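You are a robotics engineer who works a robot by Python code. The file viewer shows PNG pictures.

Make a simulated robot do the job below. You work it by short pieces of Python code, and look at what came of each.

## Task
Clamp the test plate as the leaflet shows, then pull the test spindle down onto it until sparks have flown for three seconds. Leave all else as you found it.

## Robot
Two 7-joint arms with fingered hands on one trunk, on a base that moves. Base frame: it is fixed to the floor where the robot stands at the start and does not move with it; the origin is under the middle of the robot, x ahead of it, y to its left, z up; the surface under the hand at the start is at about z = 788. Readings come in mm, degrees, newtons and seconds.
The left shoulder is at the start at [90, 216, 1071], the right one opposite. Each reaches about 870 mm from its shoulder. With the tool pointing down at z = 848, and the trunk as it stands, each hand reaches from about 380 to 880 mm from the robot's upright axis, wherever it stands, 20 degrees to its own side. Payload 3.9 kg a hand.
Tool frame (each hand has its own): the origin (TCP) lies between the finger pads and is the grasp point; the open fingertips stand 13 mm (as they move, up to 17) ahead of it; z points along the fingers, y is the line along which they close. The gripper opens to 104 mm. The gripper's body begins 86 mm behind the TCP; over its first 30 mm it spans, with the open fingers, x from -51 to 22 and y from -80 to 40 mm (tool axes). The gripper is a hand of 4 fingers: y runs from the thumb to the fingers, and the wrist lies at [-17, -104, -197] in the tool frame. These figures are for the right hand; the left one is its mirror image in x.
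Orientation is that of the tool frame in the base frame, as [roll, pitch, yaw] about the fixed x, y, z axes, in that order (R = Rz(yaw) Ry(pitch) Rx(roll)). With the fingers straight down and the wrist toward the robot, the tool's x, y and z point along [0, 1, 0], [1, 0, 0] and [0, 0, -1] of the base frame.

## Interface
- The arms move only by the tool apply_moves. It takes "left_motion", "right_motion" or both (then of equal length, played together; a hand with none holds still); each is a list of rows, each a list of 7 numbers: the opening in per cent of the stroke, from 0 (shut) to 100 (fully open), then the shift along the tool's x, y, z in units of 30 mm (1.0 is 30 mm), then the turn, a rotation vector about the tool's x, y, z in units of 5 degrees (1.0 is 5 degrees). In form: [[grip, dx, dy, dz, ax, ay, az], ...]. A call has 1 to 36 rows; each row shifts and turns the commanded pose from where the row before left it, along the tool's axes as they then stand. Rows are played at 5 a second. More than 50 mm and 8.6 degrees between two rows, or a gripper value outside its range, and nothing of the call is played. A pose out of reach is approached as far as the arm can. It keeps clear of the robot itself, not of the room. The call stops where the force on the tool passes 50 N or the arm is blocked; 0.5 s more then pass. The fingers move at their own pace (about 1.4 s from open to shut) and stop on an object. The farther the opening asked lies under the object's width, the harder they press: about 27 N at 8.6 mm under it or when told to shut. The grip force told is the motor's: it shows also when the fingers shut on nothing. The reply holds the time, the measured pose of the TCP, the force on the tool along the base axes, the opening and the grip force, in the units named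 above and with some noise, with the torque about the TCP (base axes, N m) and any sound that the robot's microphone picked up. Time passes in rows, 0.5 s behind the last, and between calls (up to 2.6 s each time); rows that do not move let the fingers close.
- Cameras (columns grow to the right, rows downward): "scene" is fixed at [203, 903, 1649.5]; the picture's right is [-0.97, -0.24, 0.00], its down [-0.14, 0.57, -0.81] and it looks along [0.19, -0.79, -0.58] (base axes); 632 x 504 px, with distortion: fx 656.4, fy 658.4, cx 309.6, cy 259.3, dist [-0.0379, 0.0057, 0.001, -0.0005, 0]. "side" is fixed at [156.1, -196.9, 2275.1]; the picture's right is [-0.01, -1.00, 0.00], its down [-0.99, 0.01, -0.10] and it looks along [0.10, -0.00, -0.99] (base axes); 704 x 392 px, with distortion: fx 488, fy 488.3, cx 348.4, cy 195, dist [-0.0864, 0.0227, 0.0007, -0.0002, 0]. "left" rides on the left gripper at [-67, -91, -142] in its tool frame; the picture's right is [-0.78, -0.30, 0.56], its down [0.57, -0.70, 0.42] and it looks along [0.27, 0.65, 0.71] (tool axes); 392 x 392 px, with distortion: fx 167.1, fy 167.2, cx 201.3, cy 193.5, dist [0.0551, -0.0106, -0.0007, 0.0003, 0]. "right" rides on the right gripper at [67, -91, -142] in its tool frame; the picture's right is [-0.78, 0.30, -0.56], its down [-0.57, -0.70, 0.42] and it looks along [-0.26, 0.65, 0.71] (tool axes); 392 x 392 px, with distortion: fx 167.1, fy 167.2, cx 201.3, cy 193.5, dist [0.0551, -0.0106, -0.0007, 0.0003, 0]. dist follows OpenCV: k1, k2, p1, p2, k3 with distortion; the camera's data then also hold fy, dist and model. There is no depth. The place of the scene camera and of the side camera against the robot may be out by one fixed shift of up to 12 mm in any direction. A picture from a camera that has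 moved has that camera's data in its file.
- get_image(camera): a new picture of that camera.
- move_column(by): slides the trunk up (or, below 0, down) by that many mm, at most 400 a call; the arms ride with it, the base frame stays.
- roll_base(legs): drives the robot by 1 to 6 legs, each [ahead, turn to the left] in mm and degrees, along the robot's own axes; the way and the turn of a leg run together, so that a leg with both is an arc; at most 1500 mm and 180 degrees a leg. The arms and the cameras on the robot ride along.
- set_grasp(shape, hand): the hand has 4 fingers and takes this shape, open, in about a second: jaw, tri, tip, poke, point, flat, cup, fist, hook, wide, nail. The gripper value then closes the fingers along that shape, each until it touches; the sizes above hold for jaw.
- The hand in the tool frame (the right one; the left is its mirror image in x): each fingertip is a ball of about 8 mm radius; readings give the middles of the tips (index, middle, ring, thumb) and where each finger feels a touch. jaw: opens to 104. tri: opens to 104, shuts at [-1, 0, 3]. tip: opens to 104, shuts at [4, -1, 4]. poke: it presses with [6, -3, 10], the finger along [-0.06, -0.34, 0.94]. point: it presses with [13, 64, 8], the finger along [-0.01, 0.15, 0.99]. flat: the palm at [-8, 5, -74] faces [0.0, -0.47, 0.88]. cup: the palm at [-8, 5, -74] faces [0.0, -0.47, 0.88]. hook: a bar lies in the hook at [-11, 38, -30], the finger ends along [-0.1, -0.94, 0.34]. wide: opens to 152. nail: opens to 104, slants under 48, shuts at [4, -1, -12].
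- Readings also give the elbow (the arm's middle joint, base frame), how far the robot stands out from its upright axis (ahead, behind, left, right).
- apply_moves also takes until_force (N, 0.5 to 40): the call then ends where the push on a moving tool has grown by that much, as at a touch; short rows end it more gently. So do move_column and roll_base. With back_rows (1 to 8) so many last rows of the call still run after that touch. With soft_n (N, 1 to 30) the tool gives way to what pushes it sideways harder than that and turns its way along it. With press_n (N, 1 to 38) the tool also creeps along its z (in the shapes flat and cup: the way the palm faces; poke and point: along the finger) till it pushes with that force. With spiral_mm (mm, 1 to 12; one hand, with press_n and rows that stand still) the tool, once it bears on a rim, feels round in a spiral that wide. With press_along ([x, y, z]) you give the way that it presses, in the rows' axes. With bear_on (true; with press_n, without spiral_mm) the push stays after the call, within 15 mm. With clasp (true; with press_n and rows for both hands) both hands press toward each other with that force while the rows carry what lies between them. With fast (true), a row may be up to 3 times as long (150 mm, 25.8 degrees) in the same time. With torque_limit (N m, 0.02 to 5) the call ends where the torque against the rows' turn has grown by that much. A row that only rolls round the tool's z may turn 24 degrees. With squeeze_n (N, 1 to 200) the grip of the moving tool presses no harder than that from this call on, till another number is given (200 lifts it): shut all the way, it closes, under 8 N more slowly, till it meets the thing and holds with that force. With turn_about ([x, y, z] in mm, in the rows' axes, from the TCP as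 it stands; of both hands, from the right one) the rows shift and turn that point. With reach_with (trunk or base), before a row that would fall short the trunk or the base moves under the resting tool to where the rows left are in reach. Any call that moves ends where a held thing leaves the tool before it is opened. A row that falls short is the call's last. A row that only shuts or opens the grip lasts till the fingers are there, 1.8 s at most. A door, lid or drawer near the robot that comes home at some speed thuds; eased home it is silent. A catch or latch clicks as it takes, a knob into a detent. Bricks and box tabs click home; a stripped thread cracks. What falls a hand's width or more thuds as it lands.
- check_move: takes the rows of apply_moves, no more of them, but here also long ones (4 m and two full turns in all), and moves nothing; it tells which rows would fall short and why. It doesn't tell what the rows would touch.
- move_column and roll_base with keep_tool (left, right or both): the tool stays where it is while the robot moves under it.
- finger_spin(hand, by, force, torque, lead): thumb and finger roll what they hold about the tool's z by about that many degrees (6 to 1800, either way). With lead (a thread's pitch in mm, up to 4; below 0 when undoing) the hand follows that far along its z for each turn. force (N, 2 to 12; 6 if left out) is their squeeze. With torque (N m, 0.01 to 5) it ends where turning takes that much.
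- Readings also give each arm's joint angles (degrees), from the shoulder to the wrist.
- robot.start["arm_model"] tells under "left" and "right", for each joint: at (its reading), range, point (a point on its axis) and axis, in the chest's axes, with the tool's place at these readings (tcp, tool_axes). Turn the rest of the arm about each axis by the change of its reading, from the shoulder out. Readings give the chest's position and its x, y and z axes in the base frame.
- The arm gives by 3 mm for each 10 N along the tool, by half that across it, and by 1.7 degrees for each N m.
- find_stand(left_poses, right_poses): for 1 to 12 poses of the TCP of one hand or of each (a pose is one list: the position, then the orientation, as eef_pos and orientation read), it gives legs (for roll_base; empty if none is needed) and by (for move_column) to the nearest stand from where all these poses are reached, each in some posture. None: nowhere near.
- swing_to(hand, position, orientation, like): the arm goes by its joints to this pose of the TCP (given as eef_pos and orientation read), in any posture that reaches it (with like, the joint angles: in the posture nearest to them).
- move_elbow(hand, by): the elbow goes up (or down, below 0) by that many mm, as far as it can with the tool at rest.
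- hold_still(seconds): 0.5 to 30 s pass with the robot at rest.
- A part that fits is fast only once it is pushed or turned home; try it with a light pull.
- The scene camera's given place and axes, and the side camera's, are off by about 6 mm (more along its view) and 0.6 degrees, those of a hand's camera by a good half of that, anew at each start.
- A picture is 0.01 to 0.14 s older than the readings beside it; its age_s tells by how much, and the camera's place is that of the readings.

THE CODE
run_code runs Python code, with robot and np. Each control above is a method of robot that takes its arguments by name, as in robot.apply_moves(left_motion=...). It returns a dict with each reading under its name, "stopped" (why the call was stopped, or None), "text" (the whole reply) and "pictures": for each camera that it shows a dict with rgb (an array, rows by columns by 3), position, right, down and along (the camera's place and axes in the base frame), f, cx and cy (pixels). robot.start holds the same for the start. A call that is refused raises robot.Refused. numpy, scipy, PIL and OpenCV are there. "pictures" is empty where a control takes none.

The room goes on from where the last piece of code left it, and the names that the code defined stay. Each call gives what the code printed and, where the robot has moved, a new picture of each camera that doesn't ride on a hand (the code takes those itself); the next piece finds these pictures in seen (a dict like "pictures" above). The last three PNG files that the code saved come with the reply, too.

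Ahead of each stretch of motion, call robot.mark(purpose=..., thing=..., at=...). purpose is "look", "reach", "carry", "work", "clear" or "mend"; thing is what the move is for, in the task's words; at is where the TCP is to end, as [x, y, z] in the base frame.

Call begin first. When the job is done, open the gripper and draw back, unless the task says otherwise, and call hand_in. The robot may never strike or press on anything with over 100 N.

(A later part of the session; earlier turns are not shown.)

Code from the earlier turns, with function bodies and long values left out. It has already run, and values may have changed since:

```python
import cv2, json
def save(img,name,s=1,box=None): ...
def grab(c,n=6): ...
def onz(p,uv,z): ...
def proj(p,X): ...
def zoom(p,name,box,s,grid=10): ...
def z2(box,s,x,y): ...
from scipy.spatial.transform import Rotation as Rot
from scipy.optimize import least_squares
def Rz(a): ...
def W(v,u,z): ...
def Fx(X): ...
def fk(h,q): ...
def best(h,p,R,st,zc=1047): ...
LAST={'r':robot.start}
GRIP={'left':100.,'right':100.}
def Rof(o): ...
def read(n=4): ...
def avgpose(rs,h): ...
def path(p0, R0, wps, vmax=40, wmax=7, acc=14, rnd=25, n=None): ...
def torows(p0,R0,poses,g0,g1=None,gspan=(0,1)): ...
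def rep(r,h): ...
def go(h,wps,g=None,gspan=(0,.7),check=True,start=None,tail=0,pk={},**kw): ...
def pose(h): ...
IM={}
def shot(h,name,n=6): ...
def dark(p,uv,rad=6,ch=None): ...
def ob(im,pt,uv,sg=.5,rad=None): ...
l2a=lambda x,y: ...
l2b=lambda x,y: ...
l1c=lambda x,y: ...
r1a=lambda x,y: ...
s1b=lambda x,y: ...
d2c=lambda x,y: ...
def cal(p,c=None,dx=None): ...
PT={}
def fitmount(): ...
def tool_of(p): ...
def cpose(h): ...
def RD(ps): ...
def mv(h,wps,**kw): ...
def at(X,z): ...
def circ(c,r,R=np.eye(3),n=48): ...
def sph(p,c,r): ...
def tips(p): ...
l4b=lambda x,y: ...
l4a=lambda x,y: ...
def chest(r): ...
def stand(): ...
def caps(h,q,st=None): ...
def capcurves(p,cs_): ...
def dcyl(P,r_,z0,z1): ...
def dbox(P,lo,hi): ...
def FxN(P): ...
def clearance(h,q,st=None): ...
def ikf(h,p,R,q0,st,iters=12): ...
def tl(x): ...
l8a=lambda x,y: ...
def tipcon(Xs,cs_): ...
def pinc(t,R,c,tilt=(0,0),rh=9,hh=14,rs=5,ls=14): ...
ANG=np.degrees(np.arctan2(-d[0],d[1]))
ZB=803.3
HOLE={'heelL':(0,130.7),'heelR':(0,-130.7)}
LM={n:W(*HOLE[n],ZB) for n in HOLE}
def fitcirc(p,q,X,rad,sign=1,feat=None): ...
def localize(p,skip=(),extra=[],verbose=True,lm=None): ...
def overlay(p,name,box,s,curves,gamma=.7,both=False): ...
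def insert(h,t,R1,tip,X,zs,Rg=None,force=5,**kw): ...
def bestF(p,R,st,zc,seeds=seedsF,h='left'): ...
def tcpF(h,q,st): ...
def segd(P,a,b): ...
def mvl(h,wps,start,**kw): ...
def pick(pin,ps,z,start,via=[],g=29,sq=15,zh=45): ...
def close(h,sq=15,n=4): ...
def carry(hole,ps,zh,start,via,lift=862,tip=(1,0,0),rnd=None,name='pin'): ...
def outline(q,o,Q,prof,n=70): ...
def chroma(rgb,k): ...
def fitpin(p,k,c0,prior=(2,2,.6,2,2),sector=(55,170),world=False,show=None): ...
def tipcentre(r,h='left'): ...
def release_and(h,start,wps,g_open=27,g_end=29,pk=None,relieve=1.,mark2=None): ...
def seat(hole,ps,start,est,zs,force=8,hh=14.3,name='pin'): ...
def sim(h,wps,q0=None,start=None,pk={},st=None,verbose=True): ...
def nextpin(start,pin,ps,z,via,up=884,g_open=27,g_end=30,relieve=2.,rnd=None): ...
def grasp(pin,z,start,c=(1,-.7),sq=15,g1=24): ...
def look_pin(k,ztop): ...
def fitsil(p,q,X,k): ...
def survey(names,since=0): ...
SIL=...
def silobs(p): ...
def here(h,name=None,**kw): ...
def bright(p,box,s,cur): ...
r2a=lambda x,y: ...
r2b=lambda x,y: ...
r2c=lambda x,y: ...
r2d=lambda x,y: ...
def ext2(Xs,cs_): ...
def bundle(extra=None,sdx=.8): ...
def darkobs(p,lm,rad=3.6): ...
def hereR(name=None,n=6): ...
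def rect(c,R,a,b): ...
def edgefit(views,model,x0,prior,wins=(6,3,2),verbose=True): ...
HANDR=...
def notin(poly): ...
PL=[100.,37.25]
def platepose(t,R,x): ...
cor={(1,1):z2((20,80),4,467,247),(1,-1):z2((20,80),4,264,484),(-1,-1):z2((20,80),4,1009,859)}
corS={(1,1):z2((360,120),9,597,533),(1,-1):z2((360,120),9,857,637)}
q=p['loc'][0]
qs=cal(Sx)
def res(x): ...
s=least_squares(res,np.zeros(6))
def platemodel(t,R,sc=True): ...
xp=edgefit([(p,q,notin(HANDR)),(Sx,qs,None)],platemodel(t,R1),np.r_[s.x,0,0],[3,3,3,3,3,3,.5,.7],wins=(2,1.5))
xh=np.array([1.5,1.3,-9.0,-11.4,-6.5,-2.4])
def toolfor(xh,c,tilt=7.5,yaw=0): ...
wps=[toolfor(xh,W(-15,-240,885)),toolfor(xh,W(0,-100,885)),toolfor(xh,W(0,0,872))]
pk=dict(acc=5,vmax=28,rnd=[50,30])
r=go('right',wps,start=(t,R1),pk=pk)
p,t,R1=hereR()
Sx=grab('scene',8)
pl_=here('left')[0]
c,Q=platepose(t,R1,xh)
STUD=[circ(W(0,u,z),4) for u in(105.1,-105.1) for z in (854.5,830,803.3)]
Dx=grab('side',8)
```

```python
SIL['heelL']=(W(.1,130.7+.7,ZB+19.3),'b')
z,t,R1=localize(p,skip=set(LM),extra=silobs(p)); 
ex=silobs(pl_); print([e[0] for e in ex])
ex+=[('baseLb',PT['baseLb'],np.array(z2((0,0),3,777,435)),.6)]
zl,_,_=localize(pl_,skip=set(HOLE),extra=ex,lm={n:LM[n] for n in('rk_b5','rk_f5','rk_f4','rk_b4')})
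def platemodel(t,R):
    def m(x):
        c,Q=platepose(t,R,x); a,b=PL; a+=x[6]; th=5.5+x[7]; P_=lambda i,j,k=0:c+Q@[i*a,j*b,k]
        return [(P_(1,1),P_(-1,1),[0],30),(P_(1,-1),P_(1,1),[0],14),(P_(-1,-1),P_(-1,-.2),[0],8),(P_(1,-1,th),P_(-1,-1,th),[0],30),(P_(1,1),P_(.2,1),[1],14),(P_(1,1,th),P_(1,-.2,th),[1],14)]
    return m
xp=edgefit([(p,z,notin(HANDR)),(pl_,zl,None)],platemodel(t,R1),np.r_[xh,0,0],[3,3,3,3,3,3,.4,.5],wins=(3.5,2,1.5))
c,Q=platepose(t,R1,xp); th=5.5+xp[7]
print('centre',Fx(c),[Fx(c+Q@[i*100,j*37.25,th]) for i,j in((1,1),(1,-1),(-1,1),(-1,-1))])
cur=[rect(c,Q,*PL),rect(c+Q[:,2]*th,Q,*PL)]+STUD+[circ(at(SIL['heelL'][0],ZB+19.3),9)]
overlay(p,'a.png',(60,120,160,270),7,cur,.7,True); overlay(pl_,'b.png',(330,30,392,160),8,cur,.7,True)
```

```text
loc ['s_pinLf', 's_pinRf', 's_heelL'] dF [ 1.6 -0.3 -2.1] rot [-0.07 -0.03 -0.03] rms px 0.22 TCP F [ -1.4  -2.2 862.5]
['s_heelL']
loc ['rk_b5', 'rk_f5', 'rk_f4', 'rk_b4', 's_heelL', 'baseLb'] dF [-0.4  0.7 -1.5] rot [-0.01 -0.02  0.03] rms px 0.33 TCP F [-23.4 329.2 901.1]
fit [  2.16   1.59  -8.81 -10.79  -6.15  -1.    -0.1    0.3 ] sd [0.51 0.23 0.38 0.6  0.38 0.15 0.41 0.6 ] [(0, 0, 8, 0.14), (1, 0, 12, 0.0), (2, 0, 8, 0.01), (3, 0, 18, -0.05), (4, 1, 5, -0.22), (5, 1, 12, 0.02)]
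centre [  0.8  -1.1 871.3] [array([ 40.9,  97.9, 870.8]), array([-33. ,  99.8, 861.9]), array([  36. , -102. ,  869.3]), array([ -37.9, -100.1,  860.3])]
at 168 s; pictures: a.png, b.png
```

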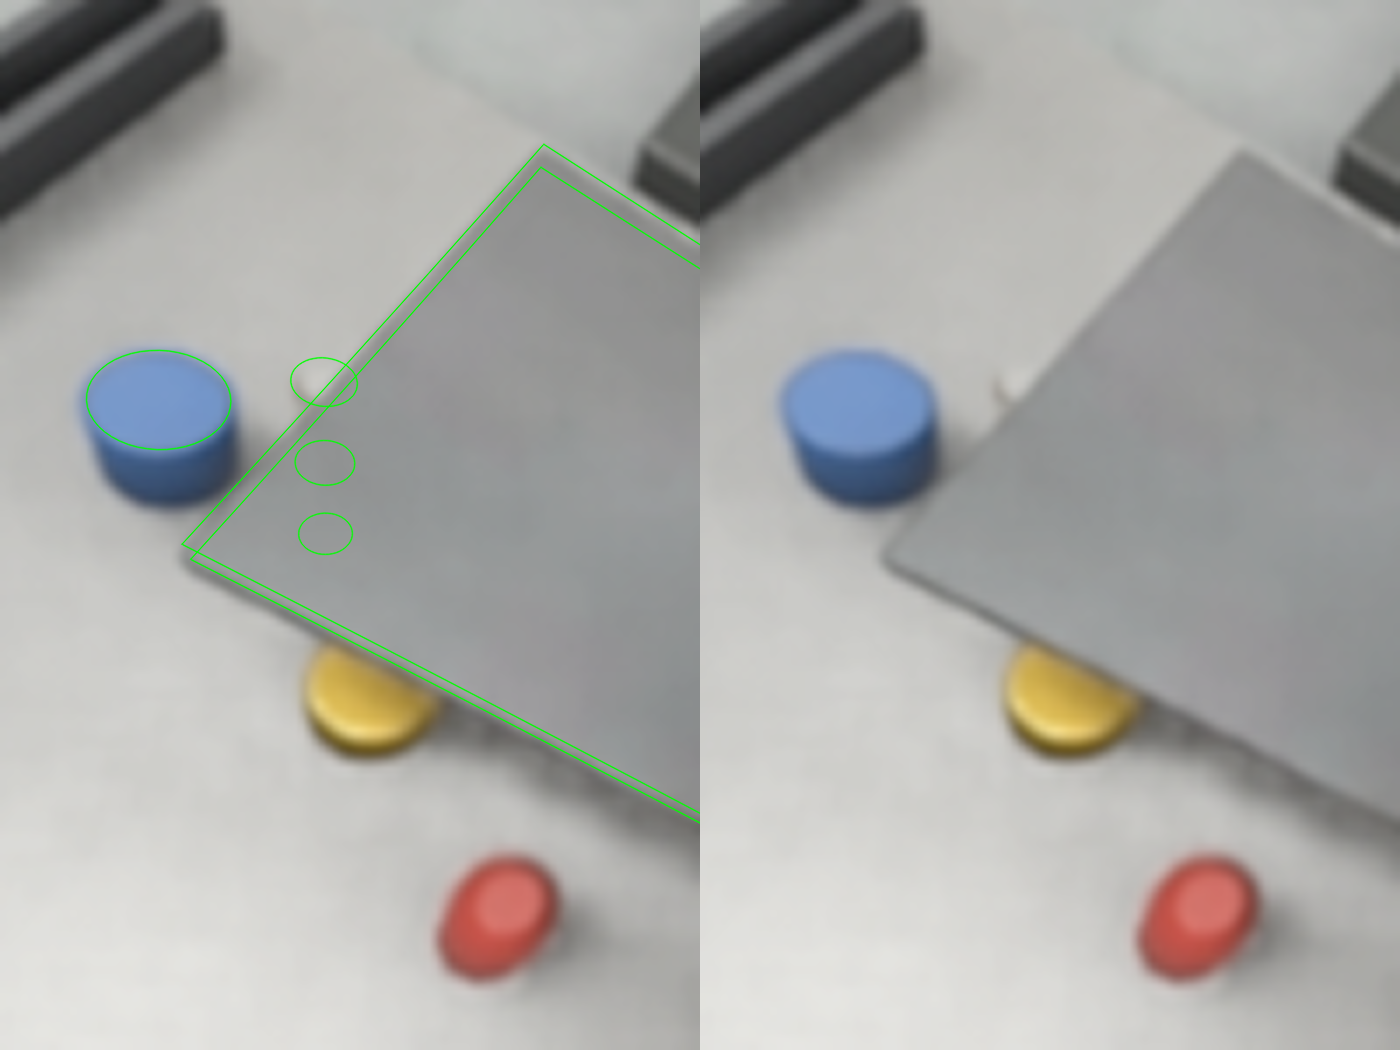

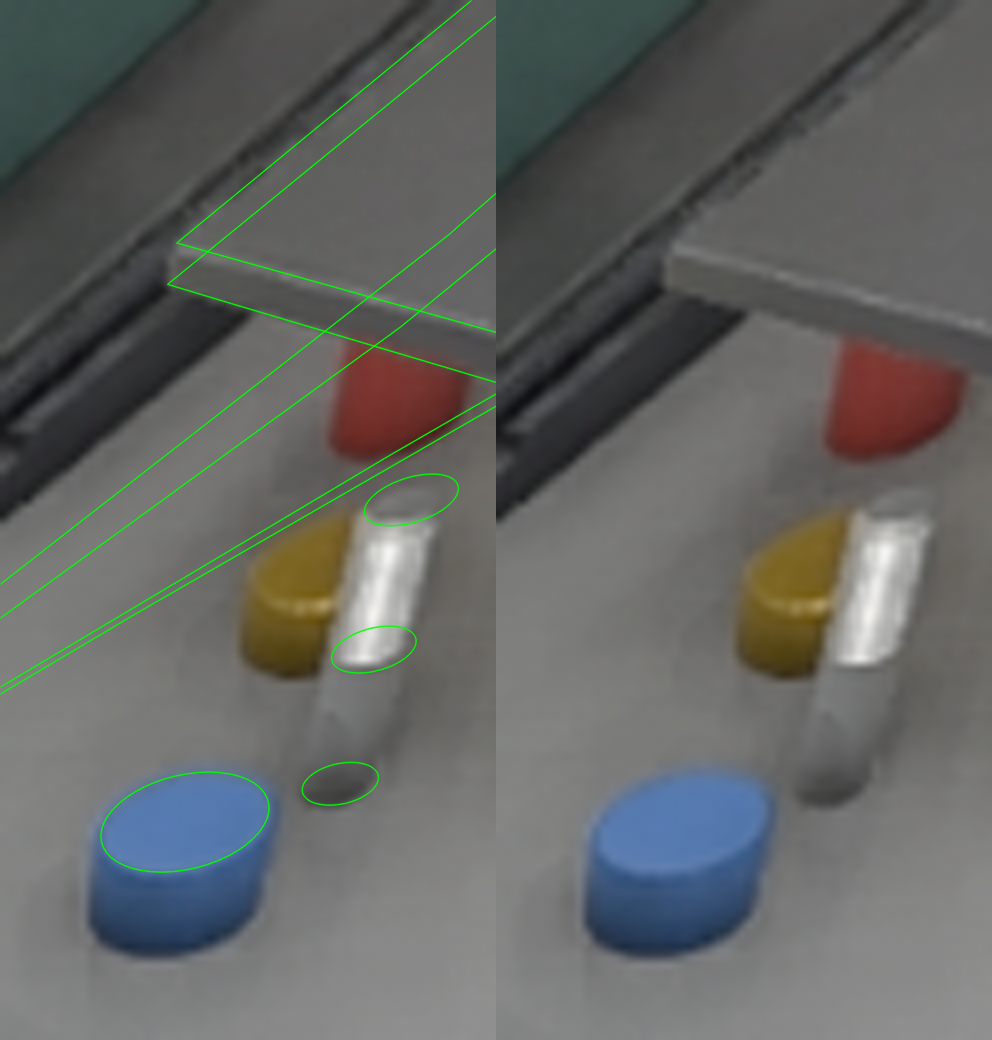

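```python
def platemodel(t,R,left=True):
    def m(x):
        c,Q=platepose(t,R,x); a,b=PL; a+=x[6]; th=5.8+x[7]; b+=x[8]; P_=lambda i,j,k=0:c+Q@[i*a,j*b,k]
        o=[(P_(1,1),P_(-1,1),[0],40),(P_(1,-1),P_(1,1),[0],14),(P_(-1,-1),P_(-1,-.2),[0],8),(P_(1,-1,th),P_(-1,-1,th),[0],40)]
        return o+([(P_(1,1,th),P_(1,-.2,th),[1],8)] if left else [])
    return m
x1=edgefit([(p,z,notin(HANDR)),(pl_,zl,None)],platemodel(t,R1),np.r_[xh,0,0,0],[3,3,3,2,2,3,.3,.3,.4],wins=(3,2,1.5))
c,Q=platepose(t,R1,x1); th=5.8
print('centre',Fx(c),[Fx(c+Q@[i*100,j*37.25,th]) for i,j in((1,1),(1,-1),(-1,1),(-1,-1))])
overlay(p,'a.png',(60,120,300,320),5,[rect(c,Q,*PL),rect(c+Q[:,2]*th,Q,*PL)],.7)
```

```text
fit [  2.04   1.78  -8.7  -10.61  -6.05  -0.98   0.03   0.04   0.17] sd [0.36 0.27 0.3  0.7  0.27 0.11 0.29 0.3  0.19] [(0, 0, 13, 0.03), (1, 0, 13, 0.02), (2, 0, 8, 0.01), (3, 0, 24, -0.03), (4, 1, 7, -0.06)]
centre [  1.   -1.2 871.2] [array([ 41.1,  97.8, 870.8]), array([-32.8,  99.7, 862. ]), array([  36.2, -102.1,  868.8]), array([ -37.8, -100.2,  860.1])]
at 168 s; pictures: a.png
```

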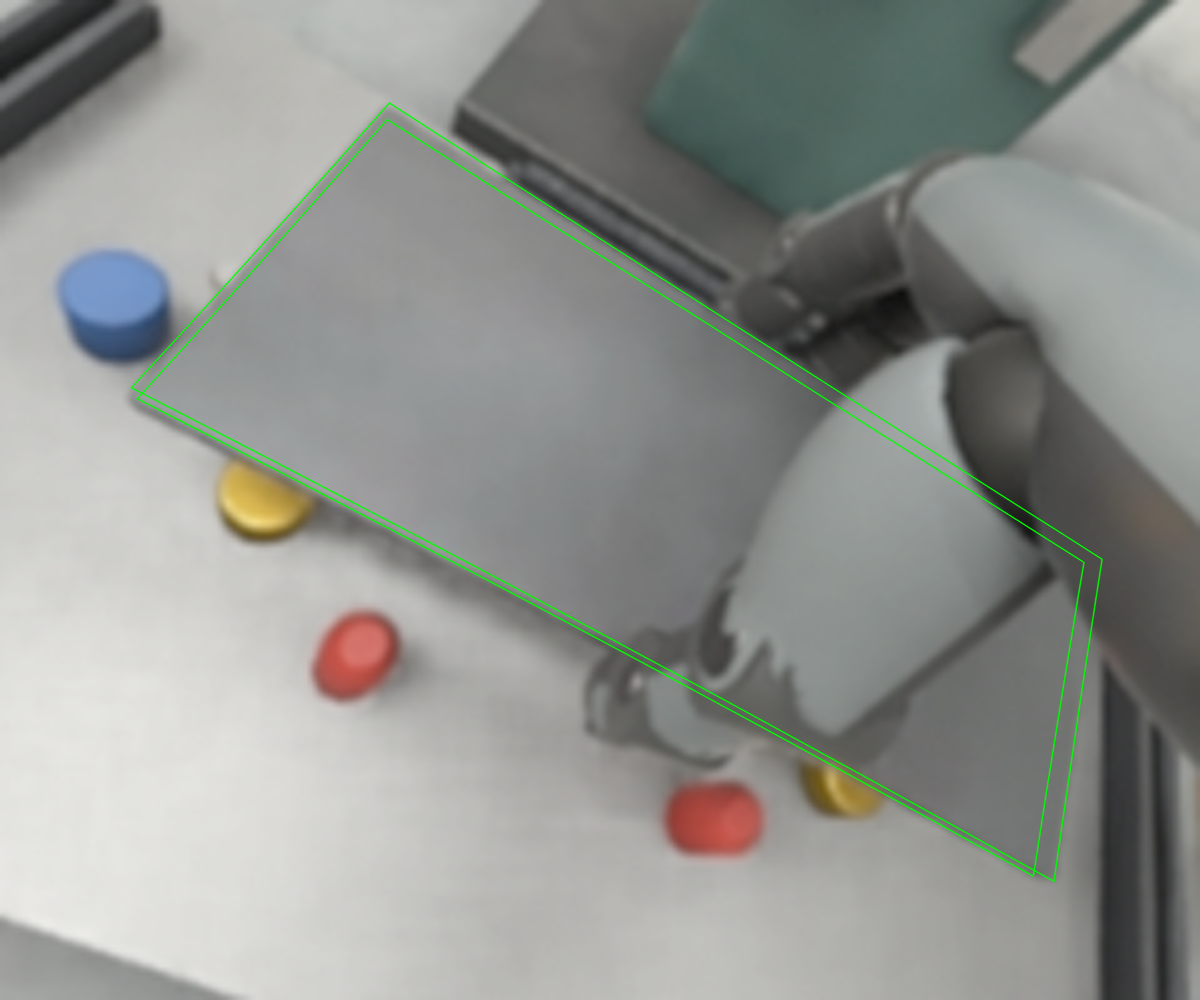

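```python
xh=np.array([2.0,1.5,-8.7,-10.8,-6.1,-1.6])
poses=[toolfor(xh,W(-.7,0,z_)) for z_ in (869,865,861,857,852,847,844)]
r=robot.apply_moves(right_motion=torows(t,R1,poses,0),until_force=3); rep(r,'right'); print(r['right_fingertips'],r['right_wrist_torque'])
def platelook():
    p,t,R1=hereR(); pl_=shot('left','x%d'%len(IM),4); pl_['loc']=(dict(zl,rgb=pl_['rgb']),None,None); z=p['loc'][0]
    x1=edgefit([(p,z,notin(HANDR)),(pl_,zl,None)],platemodel(t,R1),np.r_[xh,0,0,0],[2,2,2,1.5,1.5,1.5,.1,.1,.1],wins=(2,1.5))
    c,Q=platepose(t,R1,xh); print('as before: centre',Fx(c),[Fx(c+Q@[i*100,j*37.25,5.8]) for i,j in((1,1),(1,-1),(-1,1),(-1,-1))])
    cur=[rect(c,Q,*PL),rect(c+Q[:,2]*5.8,Q,*PL)]+STUD
    overlay(p,'a.png',(60,120,300,320),5,cur,.7); overlay(pl_,'b.png',(330,30,392,160),8,cur[:4],.7,True); return p,t,R1,x1
p,t,R1,x1=platelook()
```

```text
t 169.4 right F [ -2.7  -0.9 837.1] base [368.1, -286.3, 837.1] [-176.6, -6.0, 75.4] force [-1.1, 0.1, -6.3] w 52.6 ff 26.4 stop None
   q [21.8, 23.4, -46.8, 102.7, 10.1, -72.1, 52.2] elbowF [-380.1 -238.8  989.2]
   extra {'right_touch': [[10.6, 40.2, -10.2], [-10.8, 41.1, -11.9], None, [0.2, -35.0, -0.1]], "right joints allow a turn about the tool's z of": [80.0, -170.0]}
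[[10.2, 38.5, 2.3], [-11.2, 32.0, 3.6], [-30.2, -3.9, -64.3], [0.3, -39.3, 2.9]] [0.01, -0.01, 0.02]
loc ['s_pinLf', 's_pinRf', 's_heelL'] dF [ 1.5 -0.8 -0.3] rot [-0.02 -0.03 -0.03] rms px 0.23 TCP F [ -2.5  -0.9 835.1]
fit [  1.81   1.58  -8.89 -10.11  -5.92  -1.27   0.    -0.01  -0.03] sd [0.17 0.19 0.19 0.57 0.18 0.13 0.1  0.1  0.1 ] [(0, 0, 8, -0.05), (1, 0, 12, 0.09), (2, 0, 7, -0.05), (3, 0, 24, 0.0), (4, 1, 8, -0.02)]
as before: centre [ -0.5   0.1 843.8] [array([ 37.1, 100.1, 842.8]), array([-36.8, 100.1, 833.1]), array([ 37.3, -99.9, 843. ]), array([-36.6, -99.9, 833.3])]
at 169 s; pictures: scene, side, a.png, b.png
```

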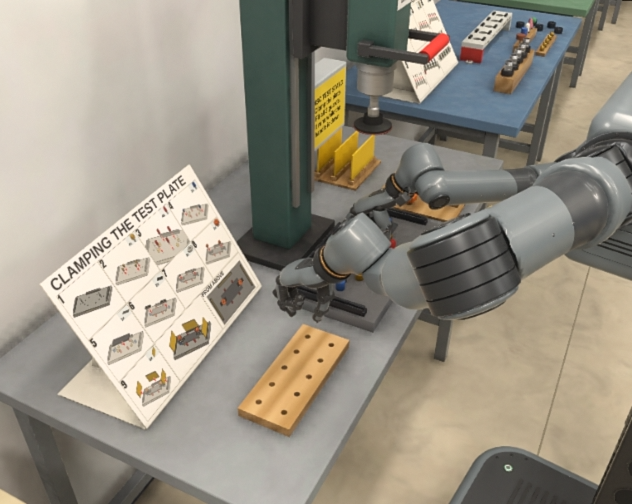

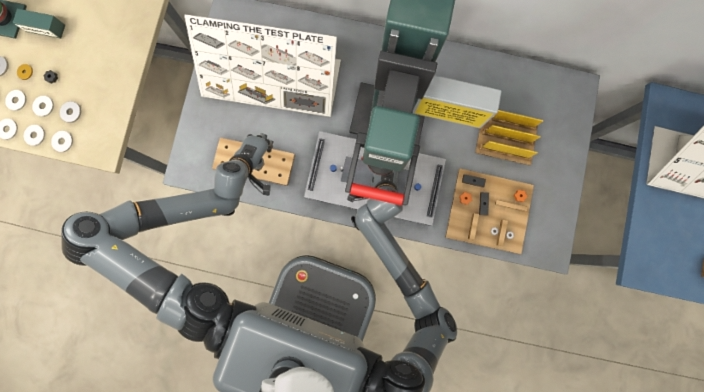

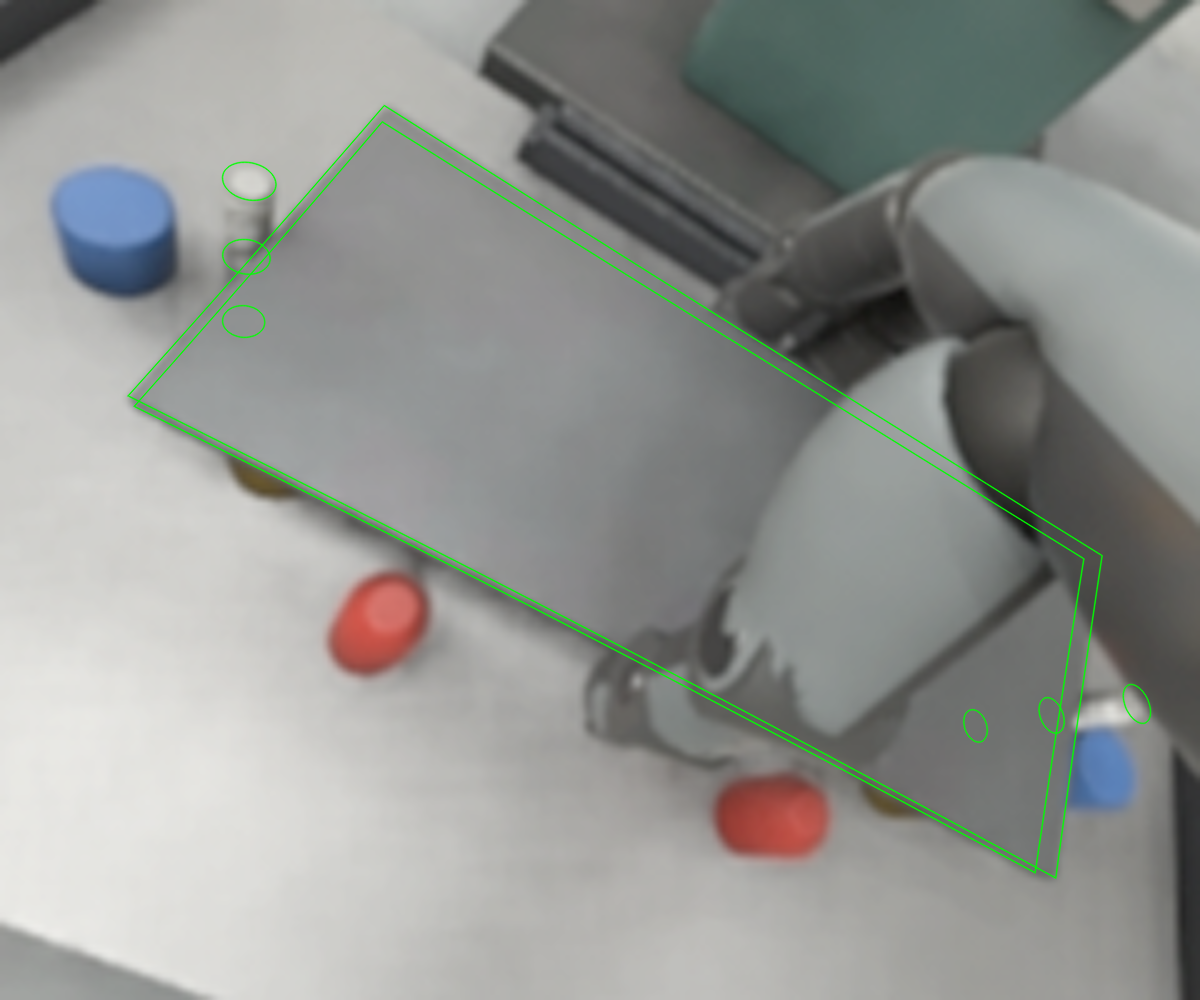

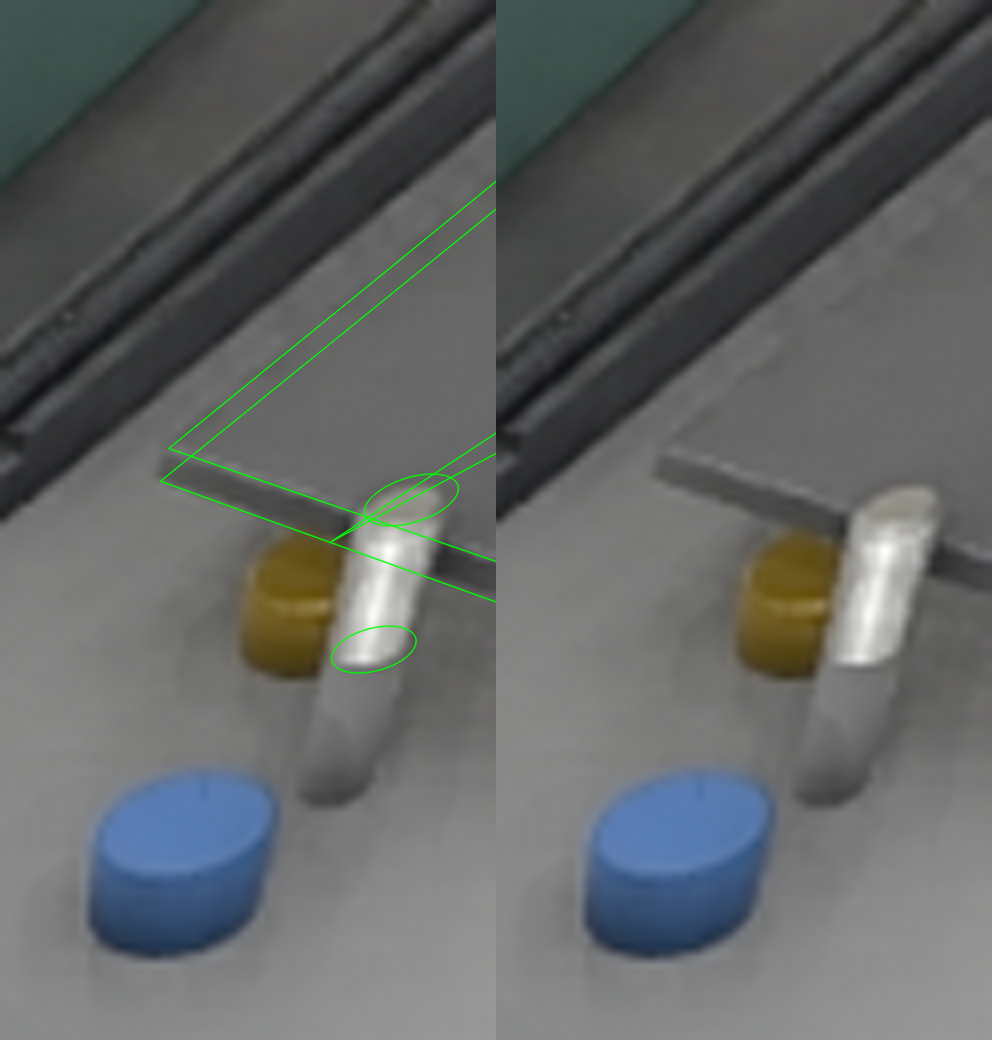

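```python
poses=[toolfor(xh,W(-.7,0,z_)) for z_ in (841,837.5,834,831.5,829.5,828,826.5,825)]
r=robot.apply_moves(right_motion=torows(t,R1,poses,0),until_force=4); rep(r,'right'); print(r['right_fingertips'],r['right_wrist_torque'])
p,t,R1,x1=platelook()
```

```text
t 171.3 right F [ -1.4   0.2 819.1] base [369.6, -285.5, 819.1] [-176.8, -6.1, 75.3] force [-0.3, 0.0, -4.7] w 52.1 ff 26.9 stop None
   q [21.4, 23.6, -48.2, 100.3, 9.2, -69.0, 53.2] elbowF [-385.9 -235.1  990.4]
   extra {'right_touch': [[10.6, 39.5, -10.1], [-10.8, 41.2, -12.3], None, [-0.1, -34.8, 0.6]], "right joints allow a turn about the tool's z of": [90.0, -150.0]}
[[10.6, 40.0, 3.0], [-11.2, 32.0, 3.6], [-30.2, -3.9, -64.3], [0.3, -39.3, 2.9]] [-0.06, -0.05, 0.02]
loc ['s_pinLf', 's_pinRf', 's_heelL'] dF [ 0.2 -0.4 -1.7] rot [-0.05 -0.05 -0.02] rms px 0.37 TCP F [ -2.3  -0.3 817.6]
fit [  1.78   1.39  -8.94 -11.11  -6.33  -1.1    0.    -0.01  -0.08] sd [0.2  0.24 0.2  0.74 0.22 0.13 0.1  0.1  0.17] [(0, 0, 12, -0.11), (1, 0, 14, 0.03), (2, 0, 7, -0.05), (3, 0, 25, 0.02), (4, 1, 7, 0.13)]
as before: centre [ -0.3   0.7 826.3] [array([ 37.1, 100.8, 825.4]), array([-36.8, 100.6, 815.5]), array([ 37.7, -99.2, 825.7]), array([-36.1, -99.4, 815.8])]
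at 171 s; pictures: scene, side, a.png, b.png
```

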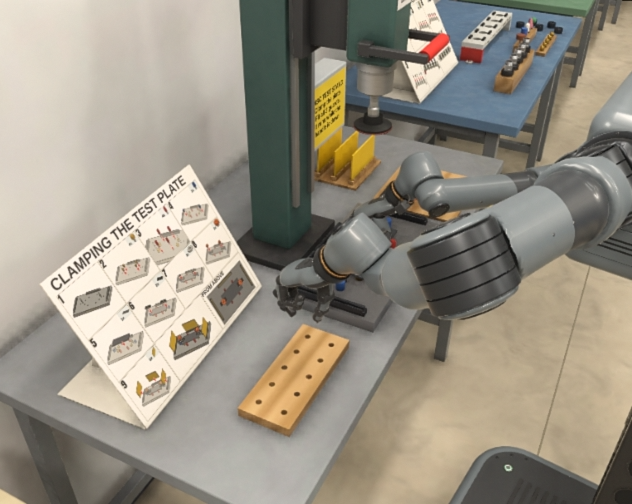

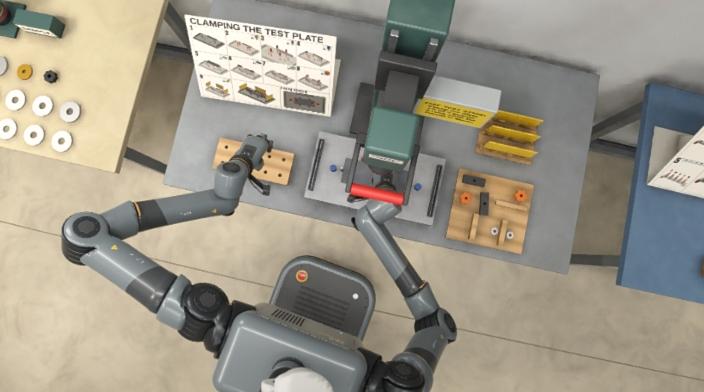

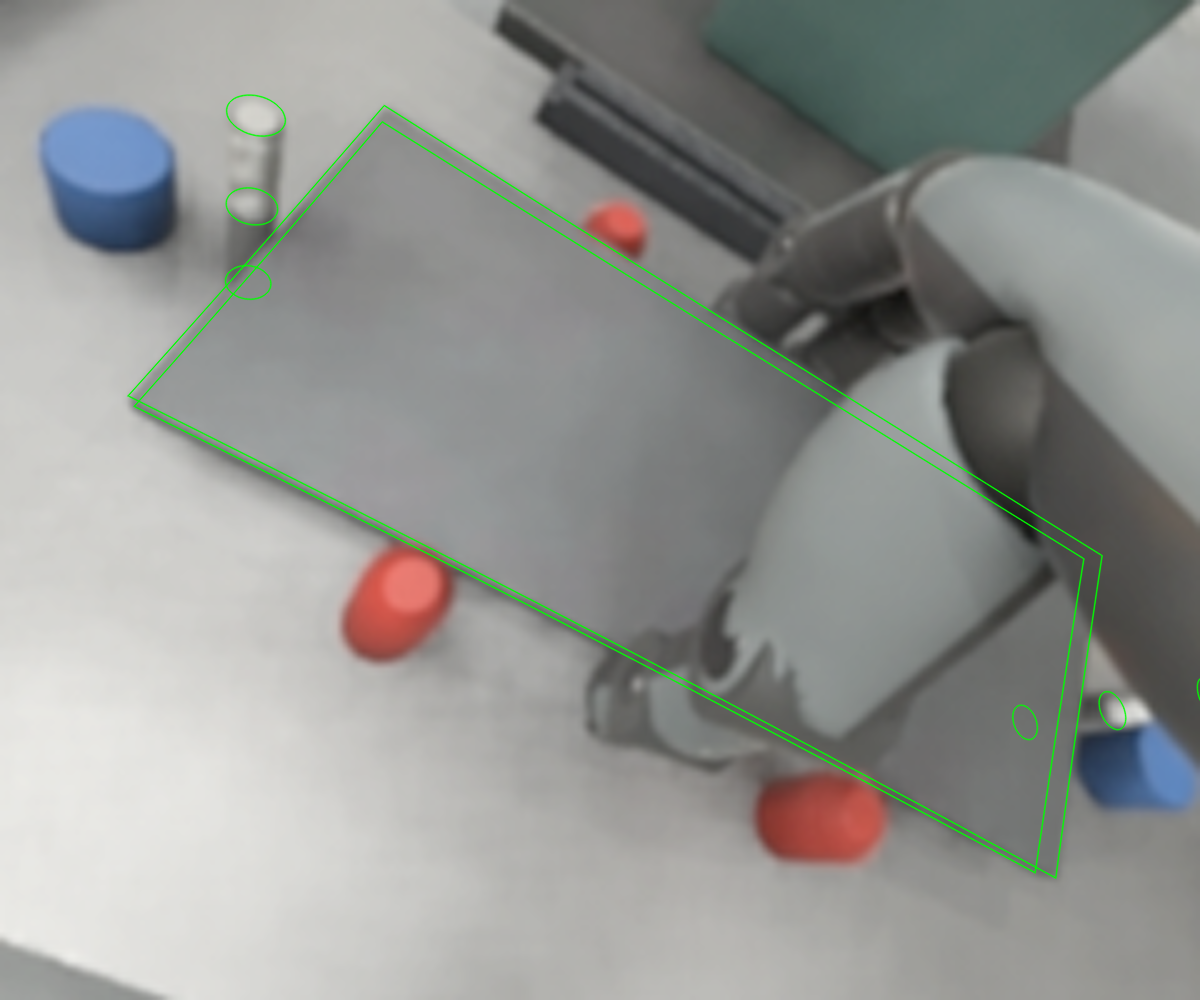

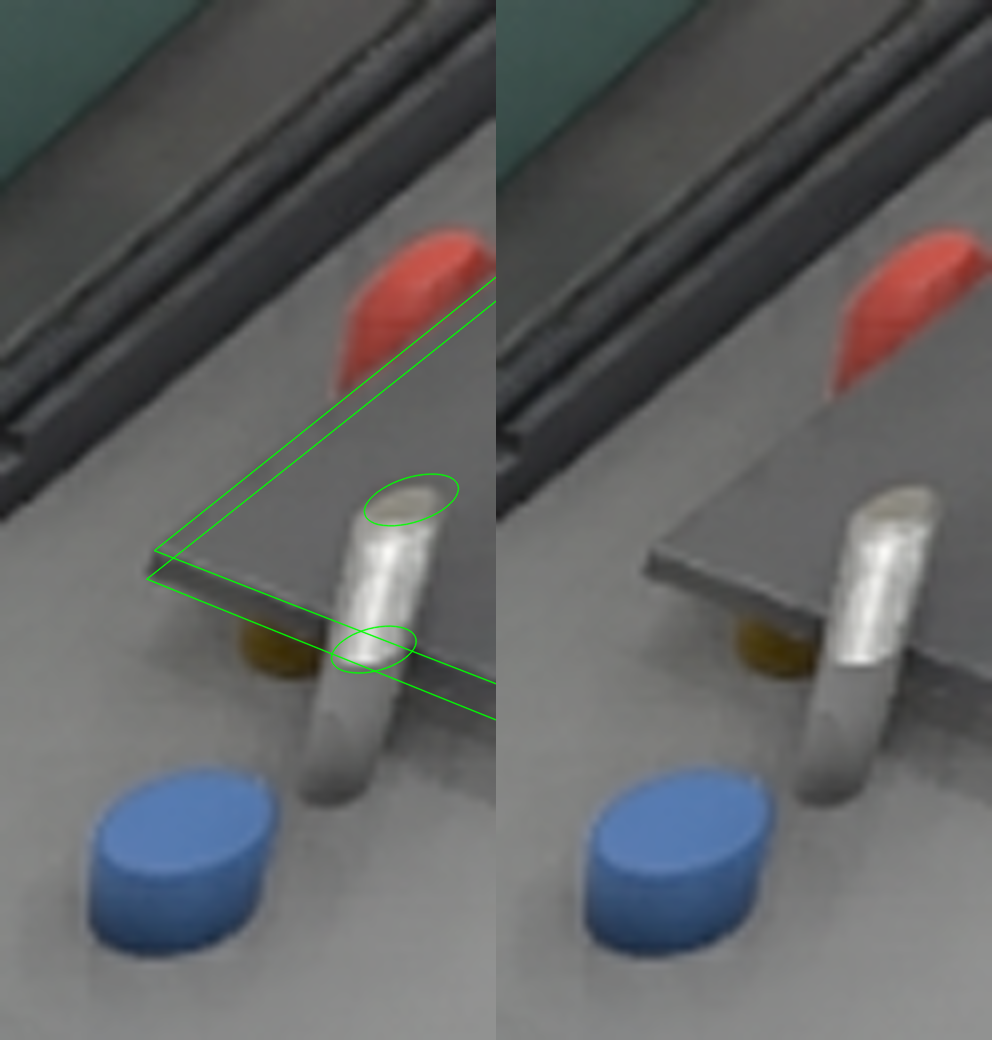

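```python
robot.mark(purpose='carry',thing='test plate: let its rear down on the rests',at=list(t))
rows=[[g,0,0,0,0,0,0] for g in (50,54,58,62,66,70,74,79,85)]
r=robot.apply_moves(right_motion=rows); GRIP['right']=85; rep(r,'right'); print(r['right_fingertips'])
p,t,R1=hereR(); pl_=shot('left','x%d'%len(IM),4); pl_['loc']=(dict(zl,rgb=pl_['rgb']),None,None)
cur=[rect(W(0,0,z_),RD(0),*PL) for z_ in (817.6,823.2)]
overlay(p,'a.png',(60,120,300,320),5,cur,.7); overlay(pl_,'b.png',(330,30,392,160),8,cur,.7,True)
```

```text
t 173.8 right F [ -2.4   0.2 821.4] base [368.7, -285.3, 821.4] [-177.5, -6.0, 75.4] force [0.5, 0.5, 5.9] w 89.9 ff 0.1 stop None
   q [21.3, 23.6, -48.3, 100.4, 8.5, -68.8, 53.4] elbowF [-381.2 -236.2  988.3]
   extra {'left_mean force': [-0.17, 0.04, 0.1], 'right_mean force': [-0.43, 0.41, 3.06], 'right_touch': [None, [-16.3, 60.1, 11.5], None, None], "right joints allow a turn about the tool's z of": [90.0, -150.0]}
[[12.0, 51.3, 3.7], [-10.9, 56.3, 4.1], [-29.9, -6.4, -54.0], [-0.2, -52.7, 3.7]]
loc ['s_pinLf', 's_pinRf', 's_heelL'] dF [ 1.6  0.6 -1.3] rot [-0.05 -0.03  0.19] rms px 0.45 TCP F [ -1.9   0.2 819. ]
at 174 s; pictures: scene, side, a.png, b.png
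```

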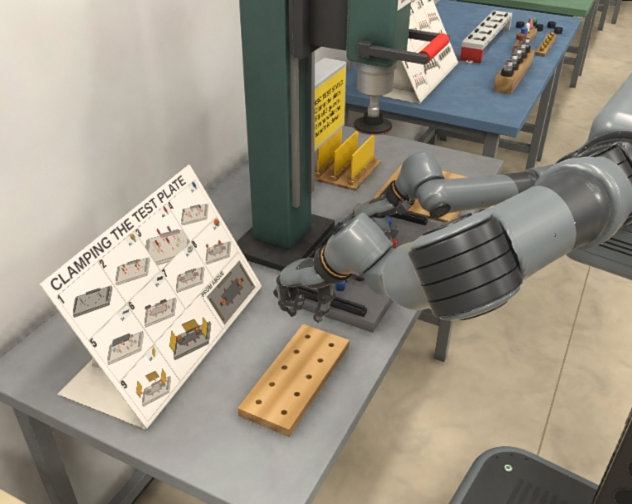

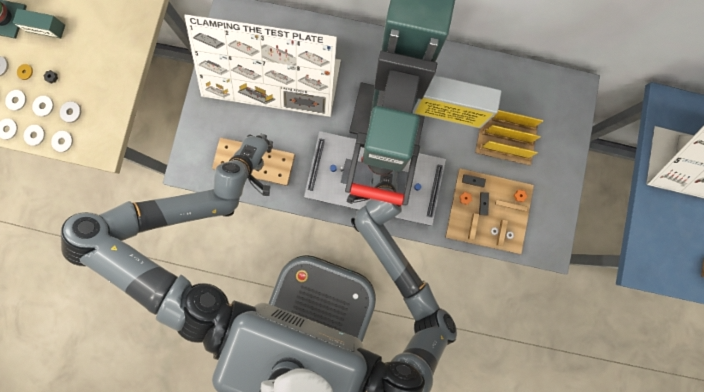

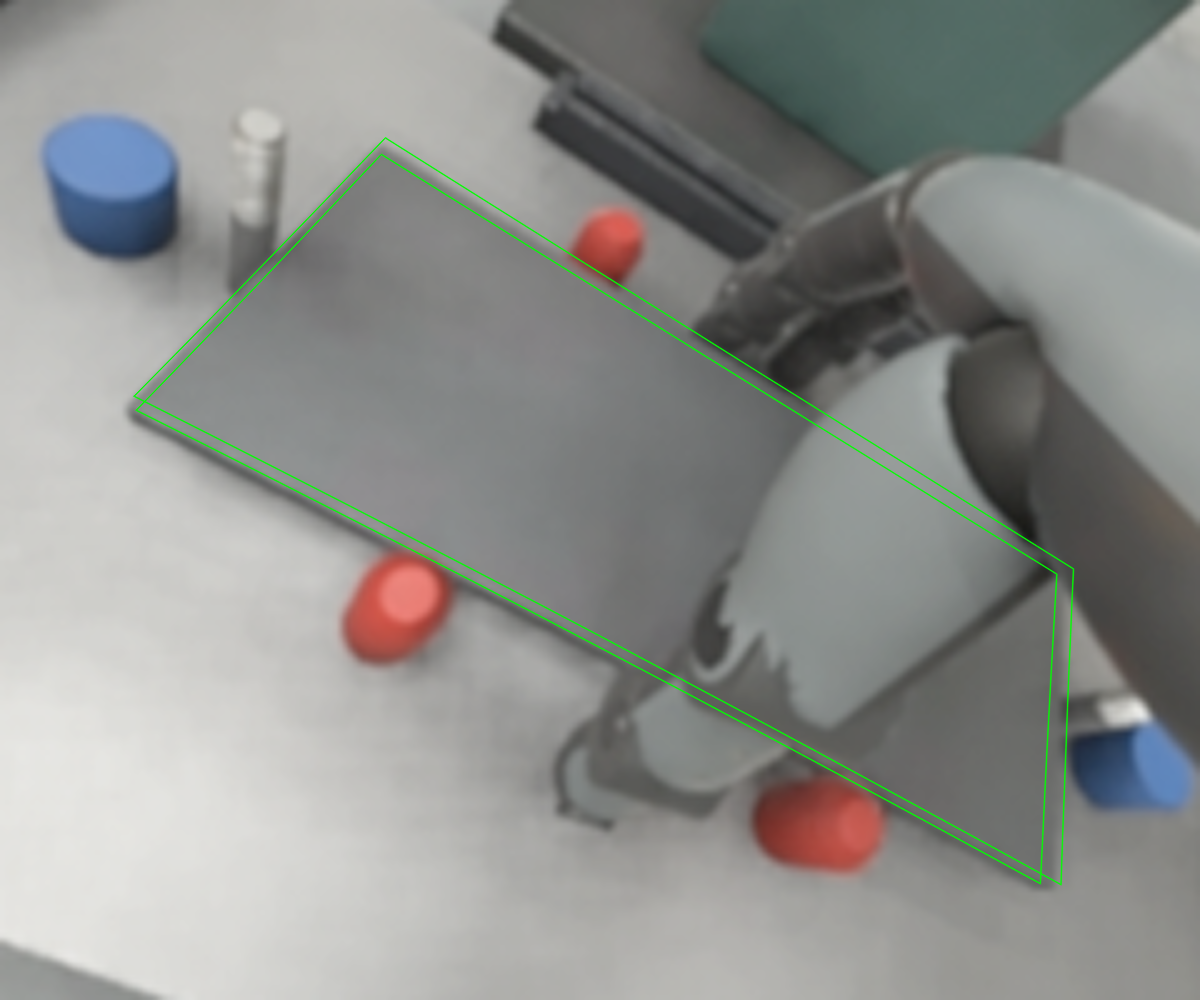

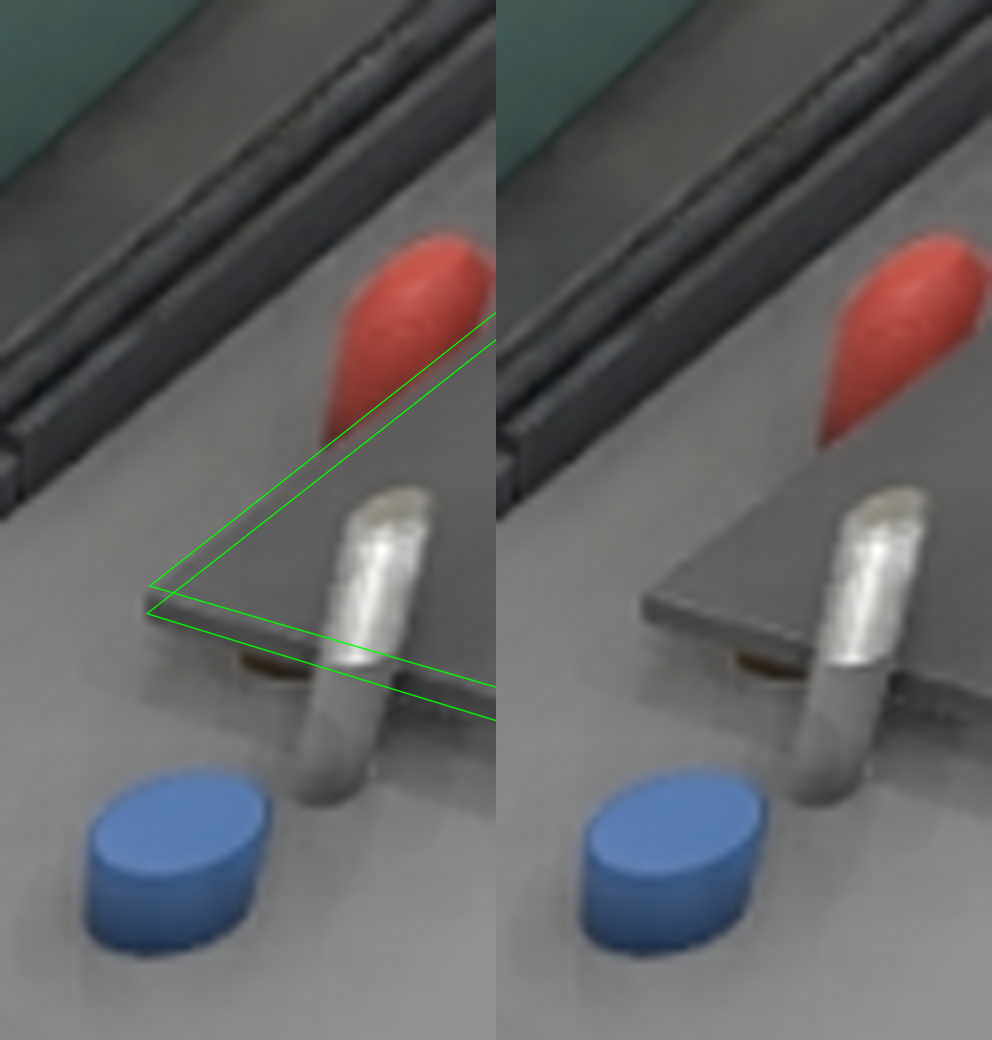

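```python
names=[k for k,v in IM.items() if v['h']=='right' and 'loc' in v]; print(names)
IM['D3']=Dx
pa=IM['r2']; pb=IM[names[4]]; print(Fx(pb['loc'][1]))
def boxsegs(c,ang,a,b,h_,q,vi):
    Q=Rz(ANG+ang); P_=lambda i,j,k:np.array(c)+Q@[i*a,j*b,-k*h_]; o=[]; cam=Q.T@(q['position']-c)
    cs_=[(1,1),(1,-1),(-1,-1),(-1,1)]
    for n in range(4):
        A,B=cs_[n],cs_[(n+1)%4]; nrm=(np.array(A)+B)/2; vis=cam[:2]@nrm>(a if nrm[0] else b)
        o.append((P_(*A,1 if vis else 0),P_(*B,1 if vis else 0),[vi],10))
    return o
def strapmodel(views):
    def m(x):
        o=[]
        for vi,v in enumerate(views):
            o+=boxsegs(W(x[0],x[1],x[9]),x[2],x[6],x[7],x[8],v[1],vi); s2=boxsegs(W(x[3],x[4],x[9]),x[5],x[6],x[7],x[8],v[1],vi); o+=s2
        return o
    return m
views=[(pa,pa['loc'][0],notin(HANDR)),(pb,pb['loc'][0],notin(HANDR)),(IM['r0'],IM['r0']['loc'][0],None),(Dx,cal(Dx),None)]
xs=edgefit(views,strapmodel(views),[60.4,-299.3,90,-2.2,-344.7,12,35,12.5,11,798.1],[.4,.4,5,.4,.4,5,2,2,3,.5],wins=(2,1.5))
def boxcur(c,ang,a,b,h_): return [rect(np.array(c)-[0,0,k],Rz(ANG+ang),a,b) for k in (0,h_)]
cur=boxcur(W(xs[0],xs[1],xs[9]),xs[2],*xs[6:9])+boxcur(W(xs[3],xs[4],xs[9]),xs[5],*xs[6:9])
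overlay(pb,'a.png',(135,95,225,195),8,cur,.7,True)
for uv in ((537,641),(677,677)): print('washer',Fx(onz(cal(Dx),z2((435,160),9,*uv),790)))
for nm,uv in dict(r1bl=(349,481),r1br=(399,486),r1fl=(314,706),r1fr=(359,713),r2bl=(609,538),r2br=(657,544),r2fl=(571,762),r2fr=(614,769)).items(): print(nm,Fx(onz(cal(Dx),z2((435,160),9,*uv),806.7)))
for nm,uv in dict(barbl=(553,360),barfl=(548,401),barbr=(833,421),barfr=(826,461)).items(): print(nm,Fx(onz(cal(Dx),z2((435,160),9,*uv),795)))
```

```text
['r0', 'r1', 'r2', 'x53', 'x54', 'x55', 'x56', 'x58', 'x60', 'x62']
[ -78.8 -370.2  811. ]
fit [  60.42 -299.53   90.02   -2.4  -344.72    8.9    34.72   12.89   10.33  797.9 ] sd [0.21 0.11 0.39 0.19 0.13 0.36 0.11 0.15 0.46 0.22] [(0, 0, 10, -0.05), (1, 0, 10, -0.01), (2, 0, 10, -0.13), (3, 0, 10, -0.12), (4, 0, 10, 0.08), (5, 0, 10, -0.02), (7, 0, 8, 0.02), (8, 1, 10, -0.26), (9, 1, 10, 0.01), (10, 1, 10, -0.12), (11, 1, 10, -0.01), (12, 1, 8, -0.04), (13, 1, 3, -0.03), (15, 1, 7, -0.05), (16, 2, 10, 0.16), (17, 2, 1, -0.06), (18, 2, 6, 0.72), (19, 2, 5, -0.02), (20, 2, 10, 0.12), (21, 2, 10, 0.11), (22, 2, 4, 0.52), (23, 2, 10, -0.03), (24, 3, 10, 0.16), (25, 3, 10, 0.03), (26, 3, 10, 0.1), (27, 3, 10, 0.09), (28, 3, 10, -0.0), (29, 3, 10, -0.08), (30, 3, 10, 0.41), (31, 3, 10, 0.09)]
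washer [ -78.3 -393.   790. ]
washer [ -79.9 -442.7  790. ]
r1bl [ -40.9 -315.2  806.7]
r1br [ -38.8 -332.2  806.7]
r1fl [-117.8 -318.1  806.7]
r1fr [-116.8 -333.5  806.7]
r2bl [ -40.5 -405.8  806.7]
r2br [ -38.9 -422.3  806.7]
r2fl [-117.4 -407.2  806.7]
r2fr [-116.6 -422.1  806.7]
barbl [  16.8 -379.   795. ]
barfl [   2.5 -379.9  795. ]
barbr [  17.4 -478.3  795. ]
barfr [   3.3 -478.3  795. ]
at 174 s; pictures: a.png
```

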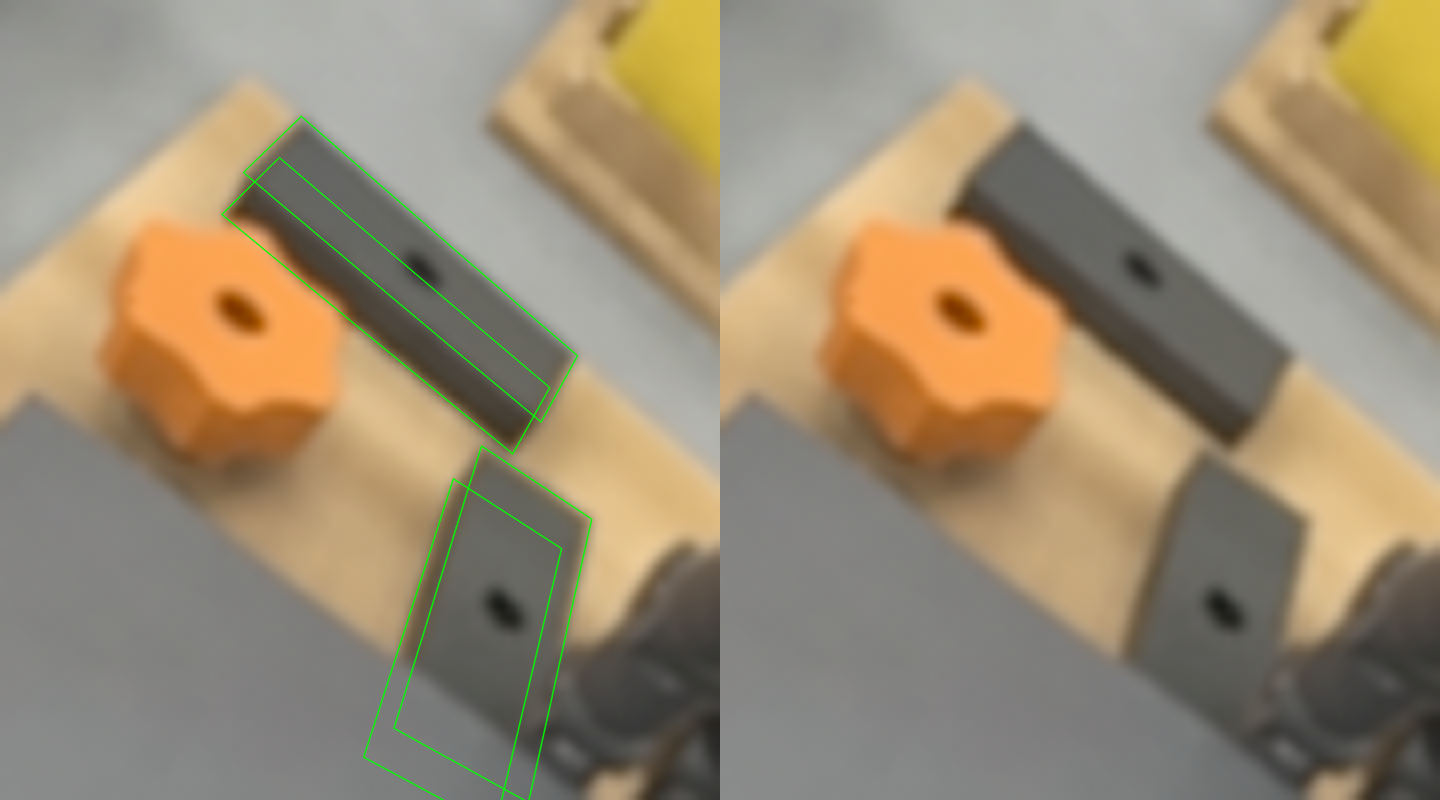

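```python
sc=grab('scene'); sc['h']='scene'; sd_=grab('side'); sd_['h']='side'; rr=grab('right')
save(sc,'a.png',2); save(sd_,'b.png',2); save(rr,'c.png',2.5)
```

```text
at 174 s; pictures: a.png, b.png, c.png
```

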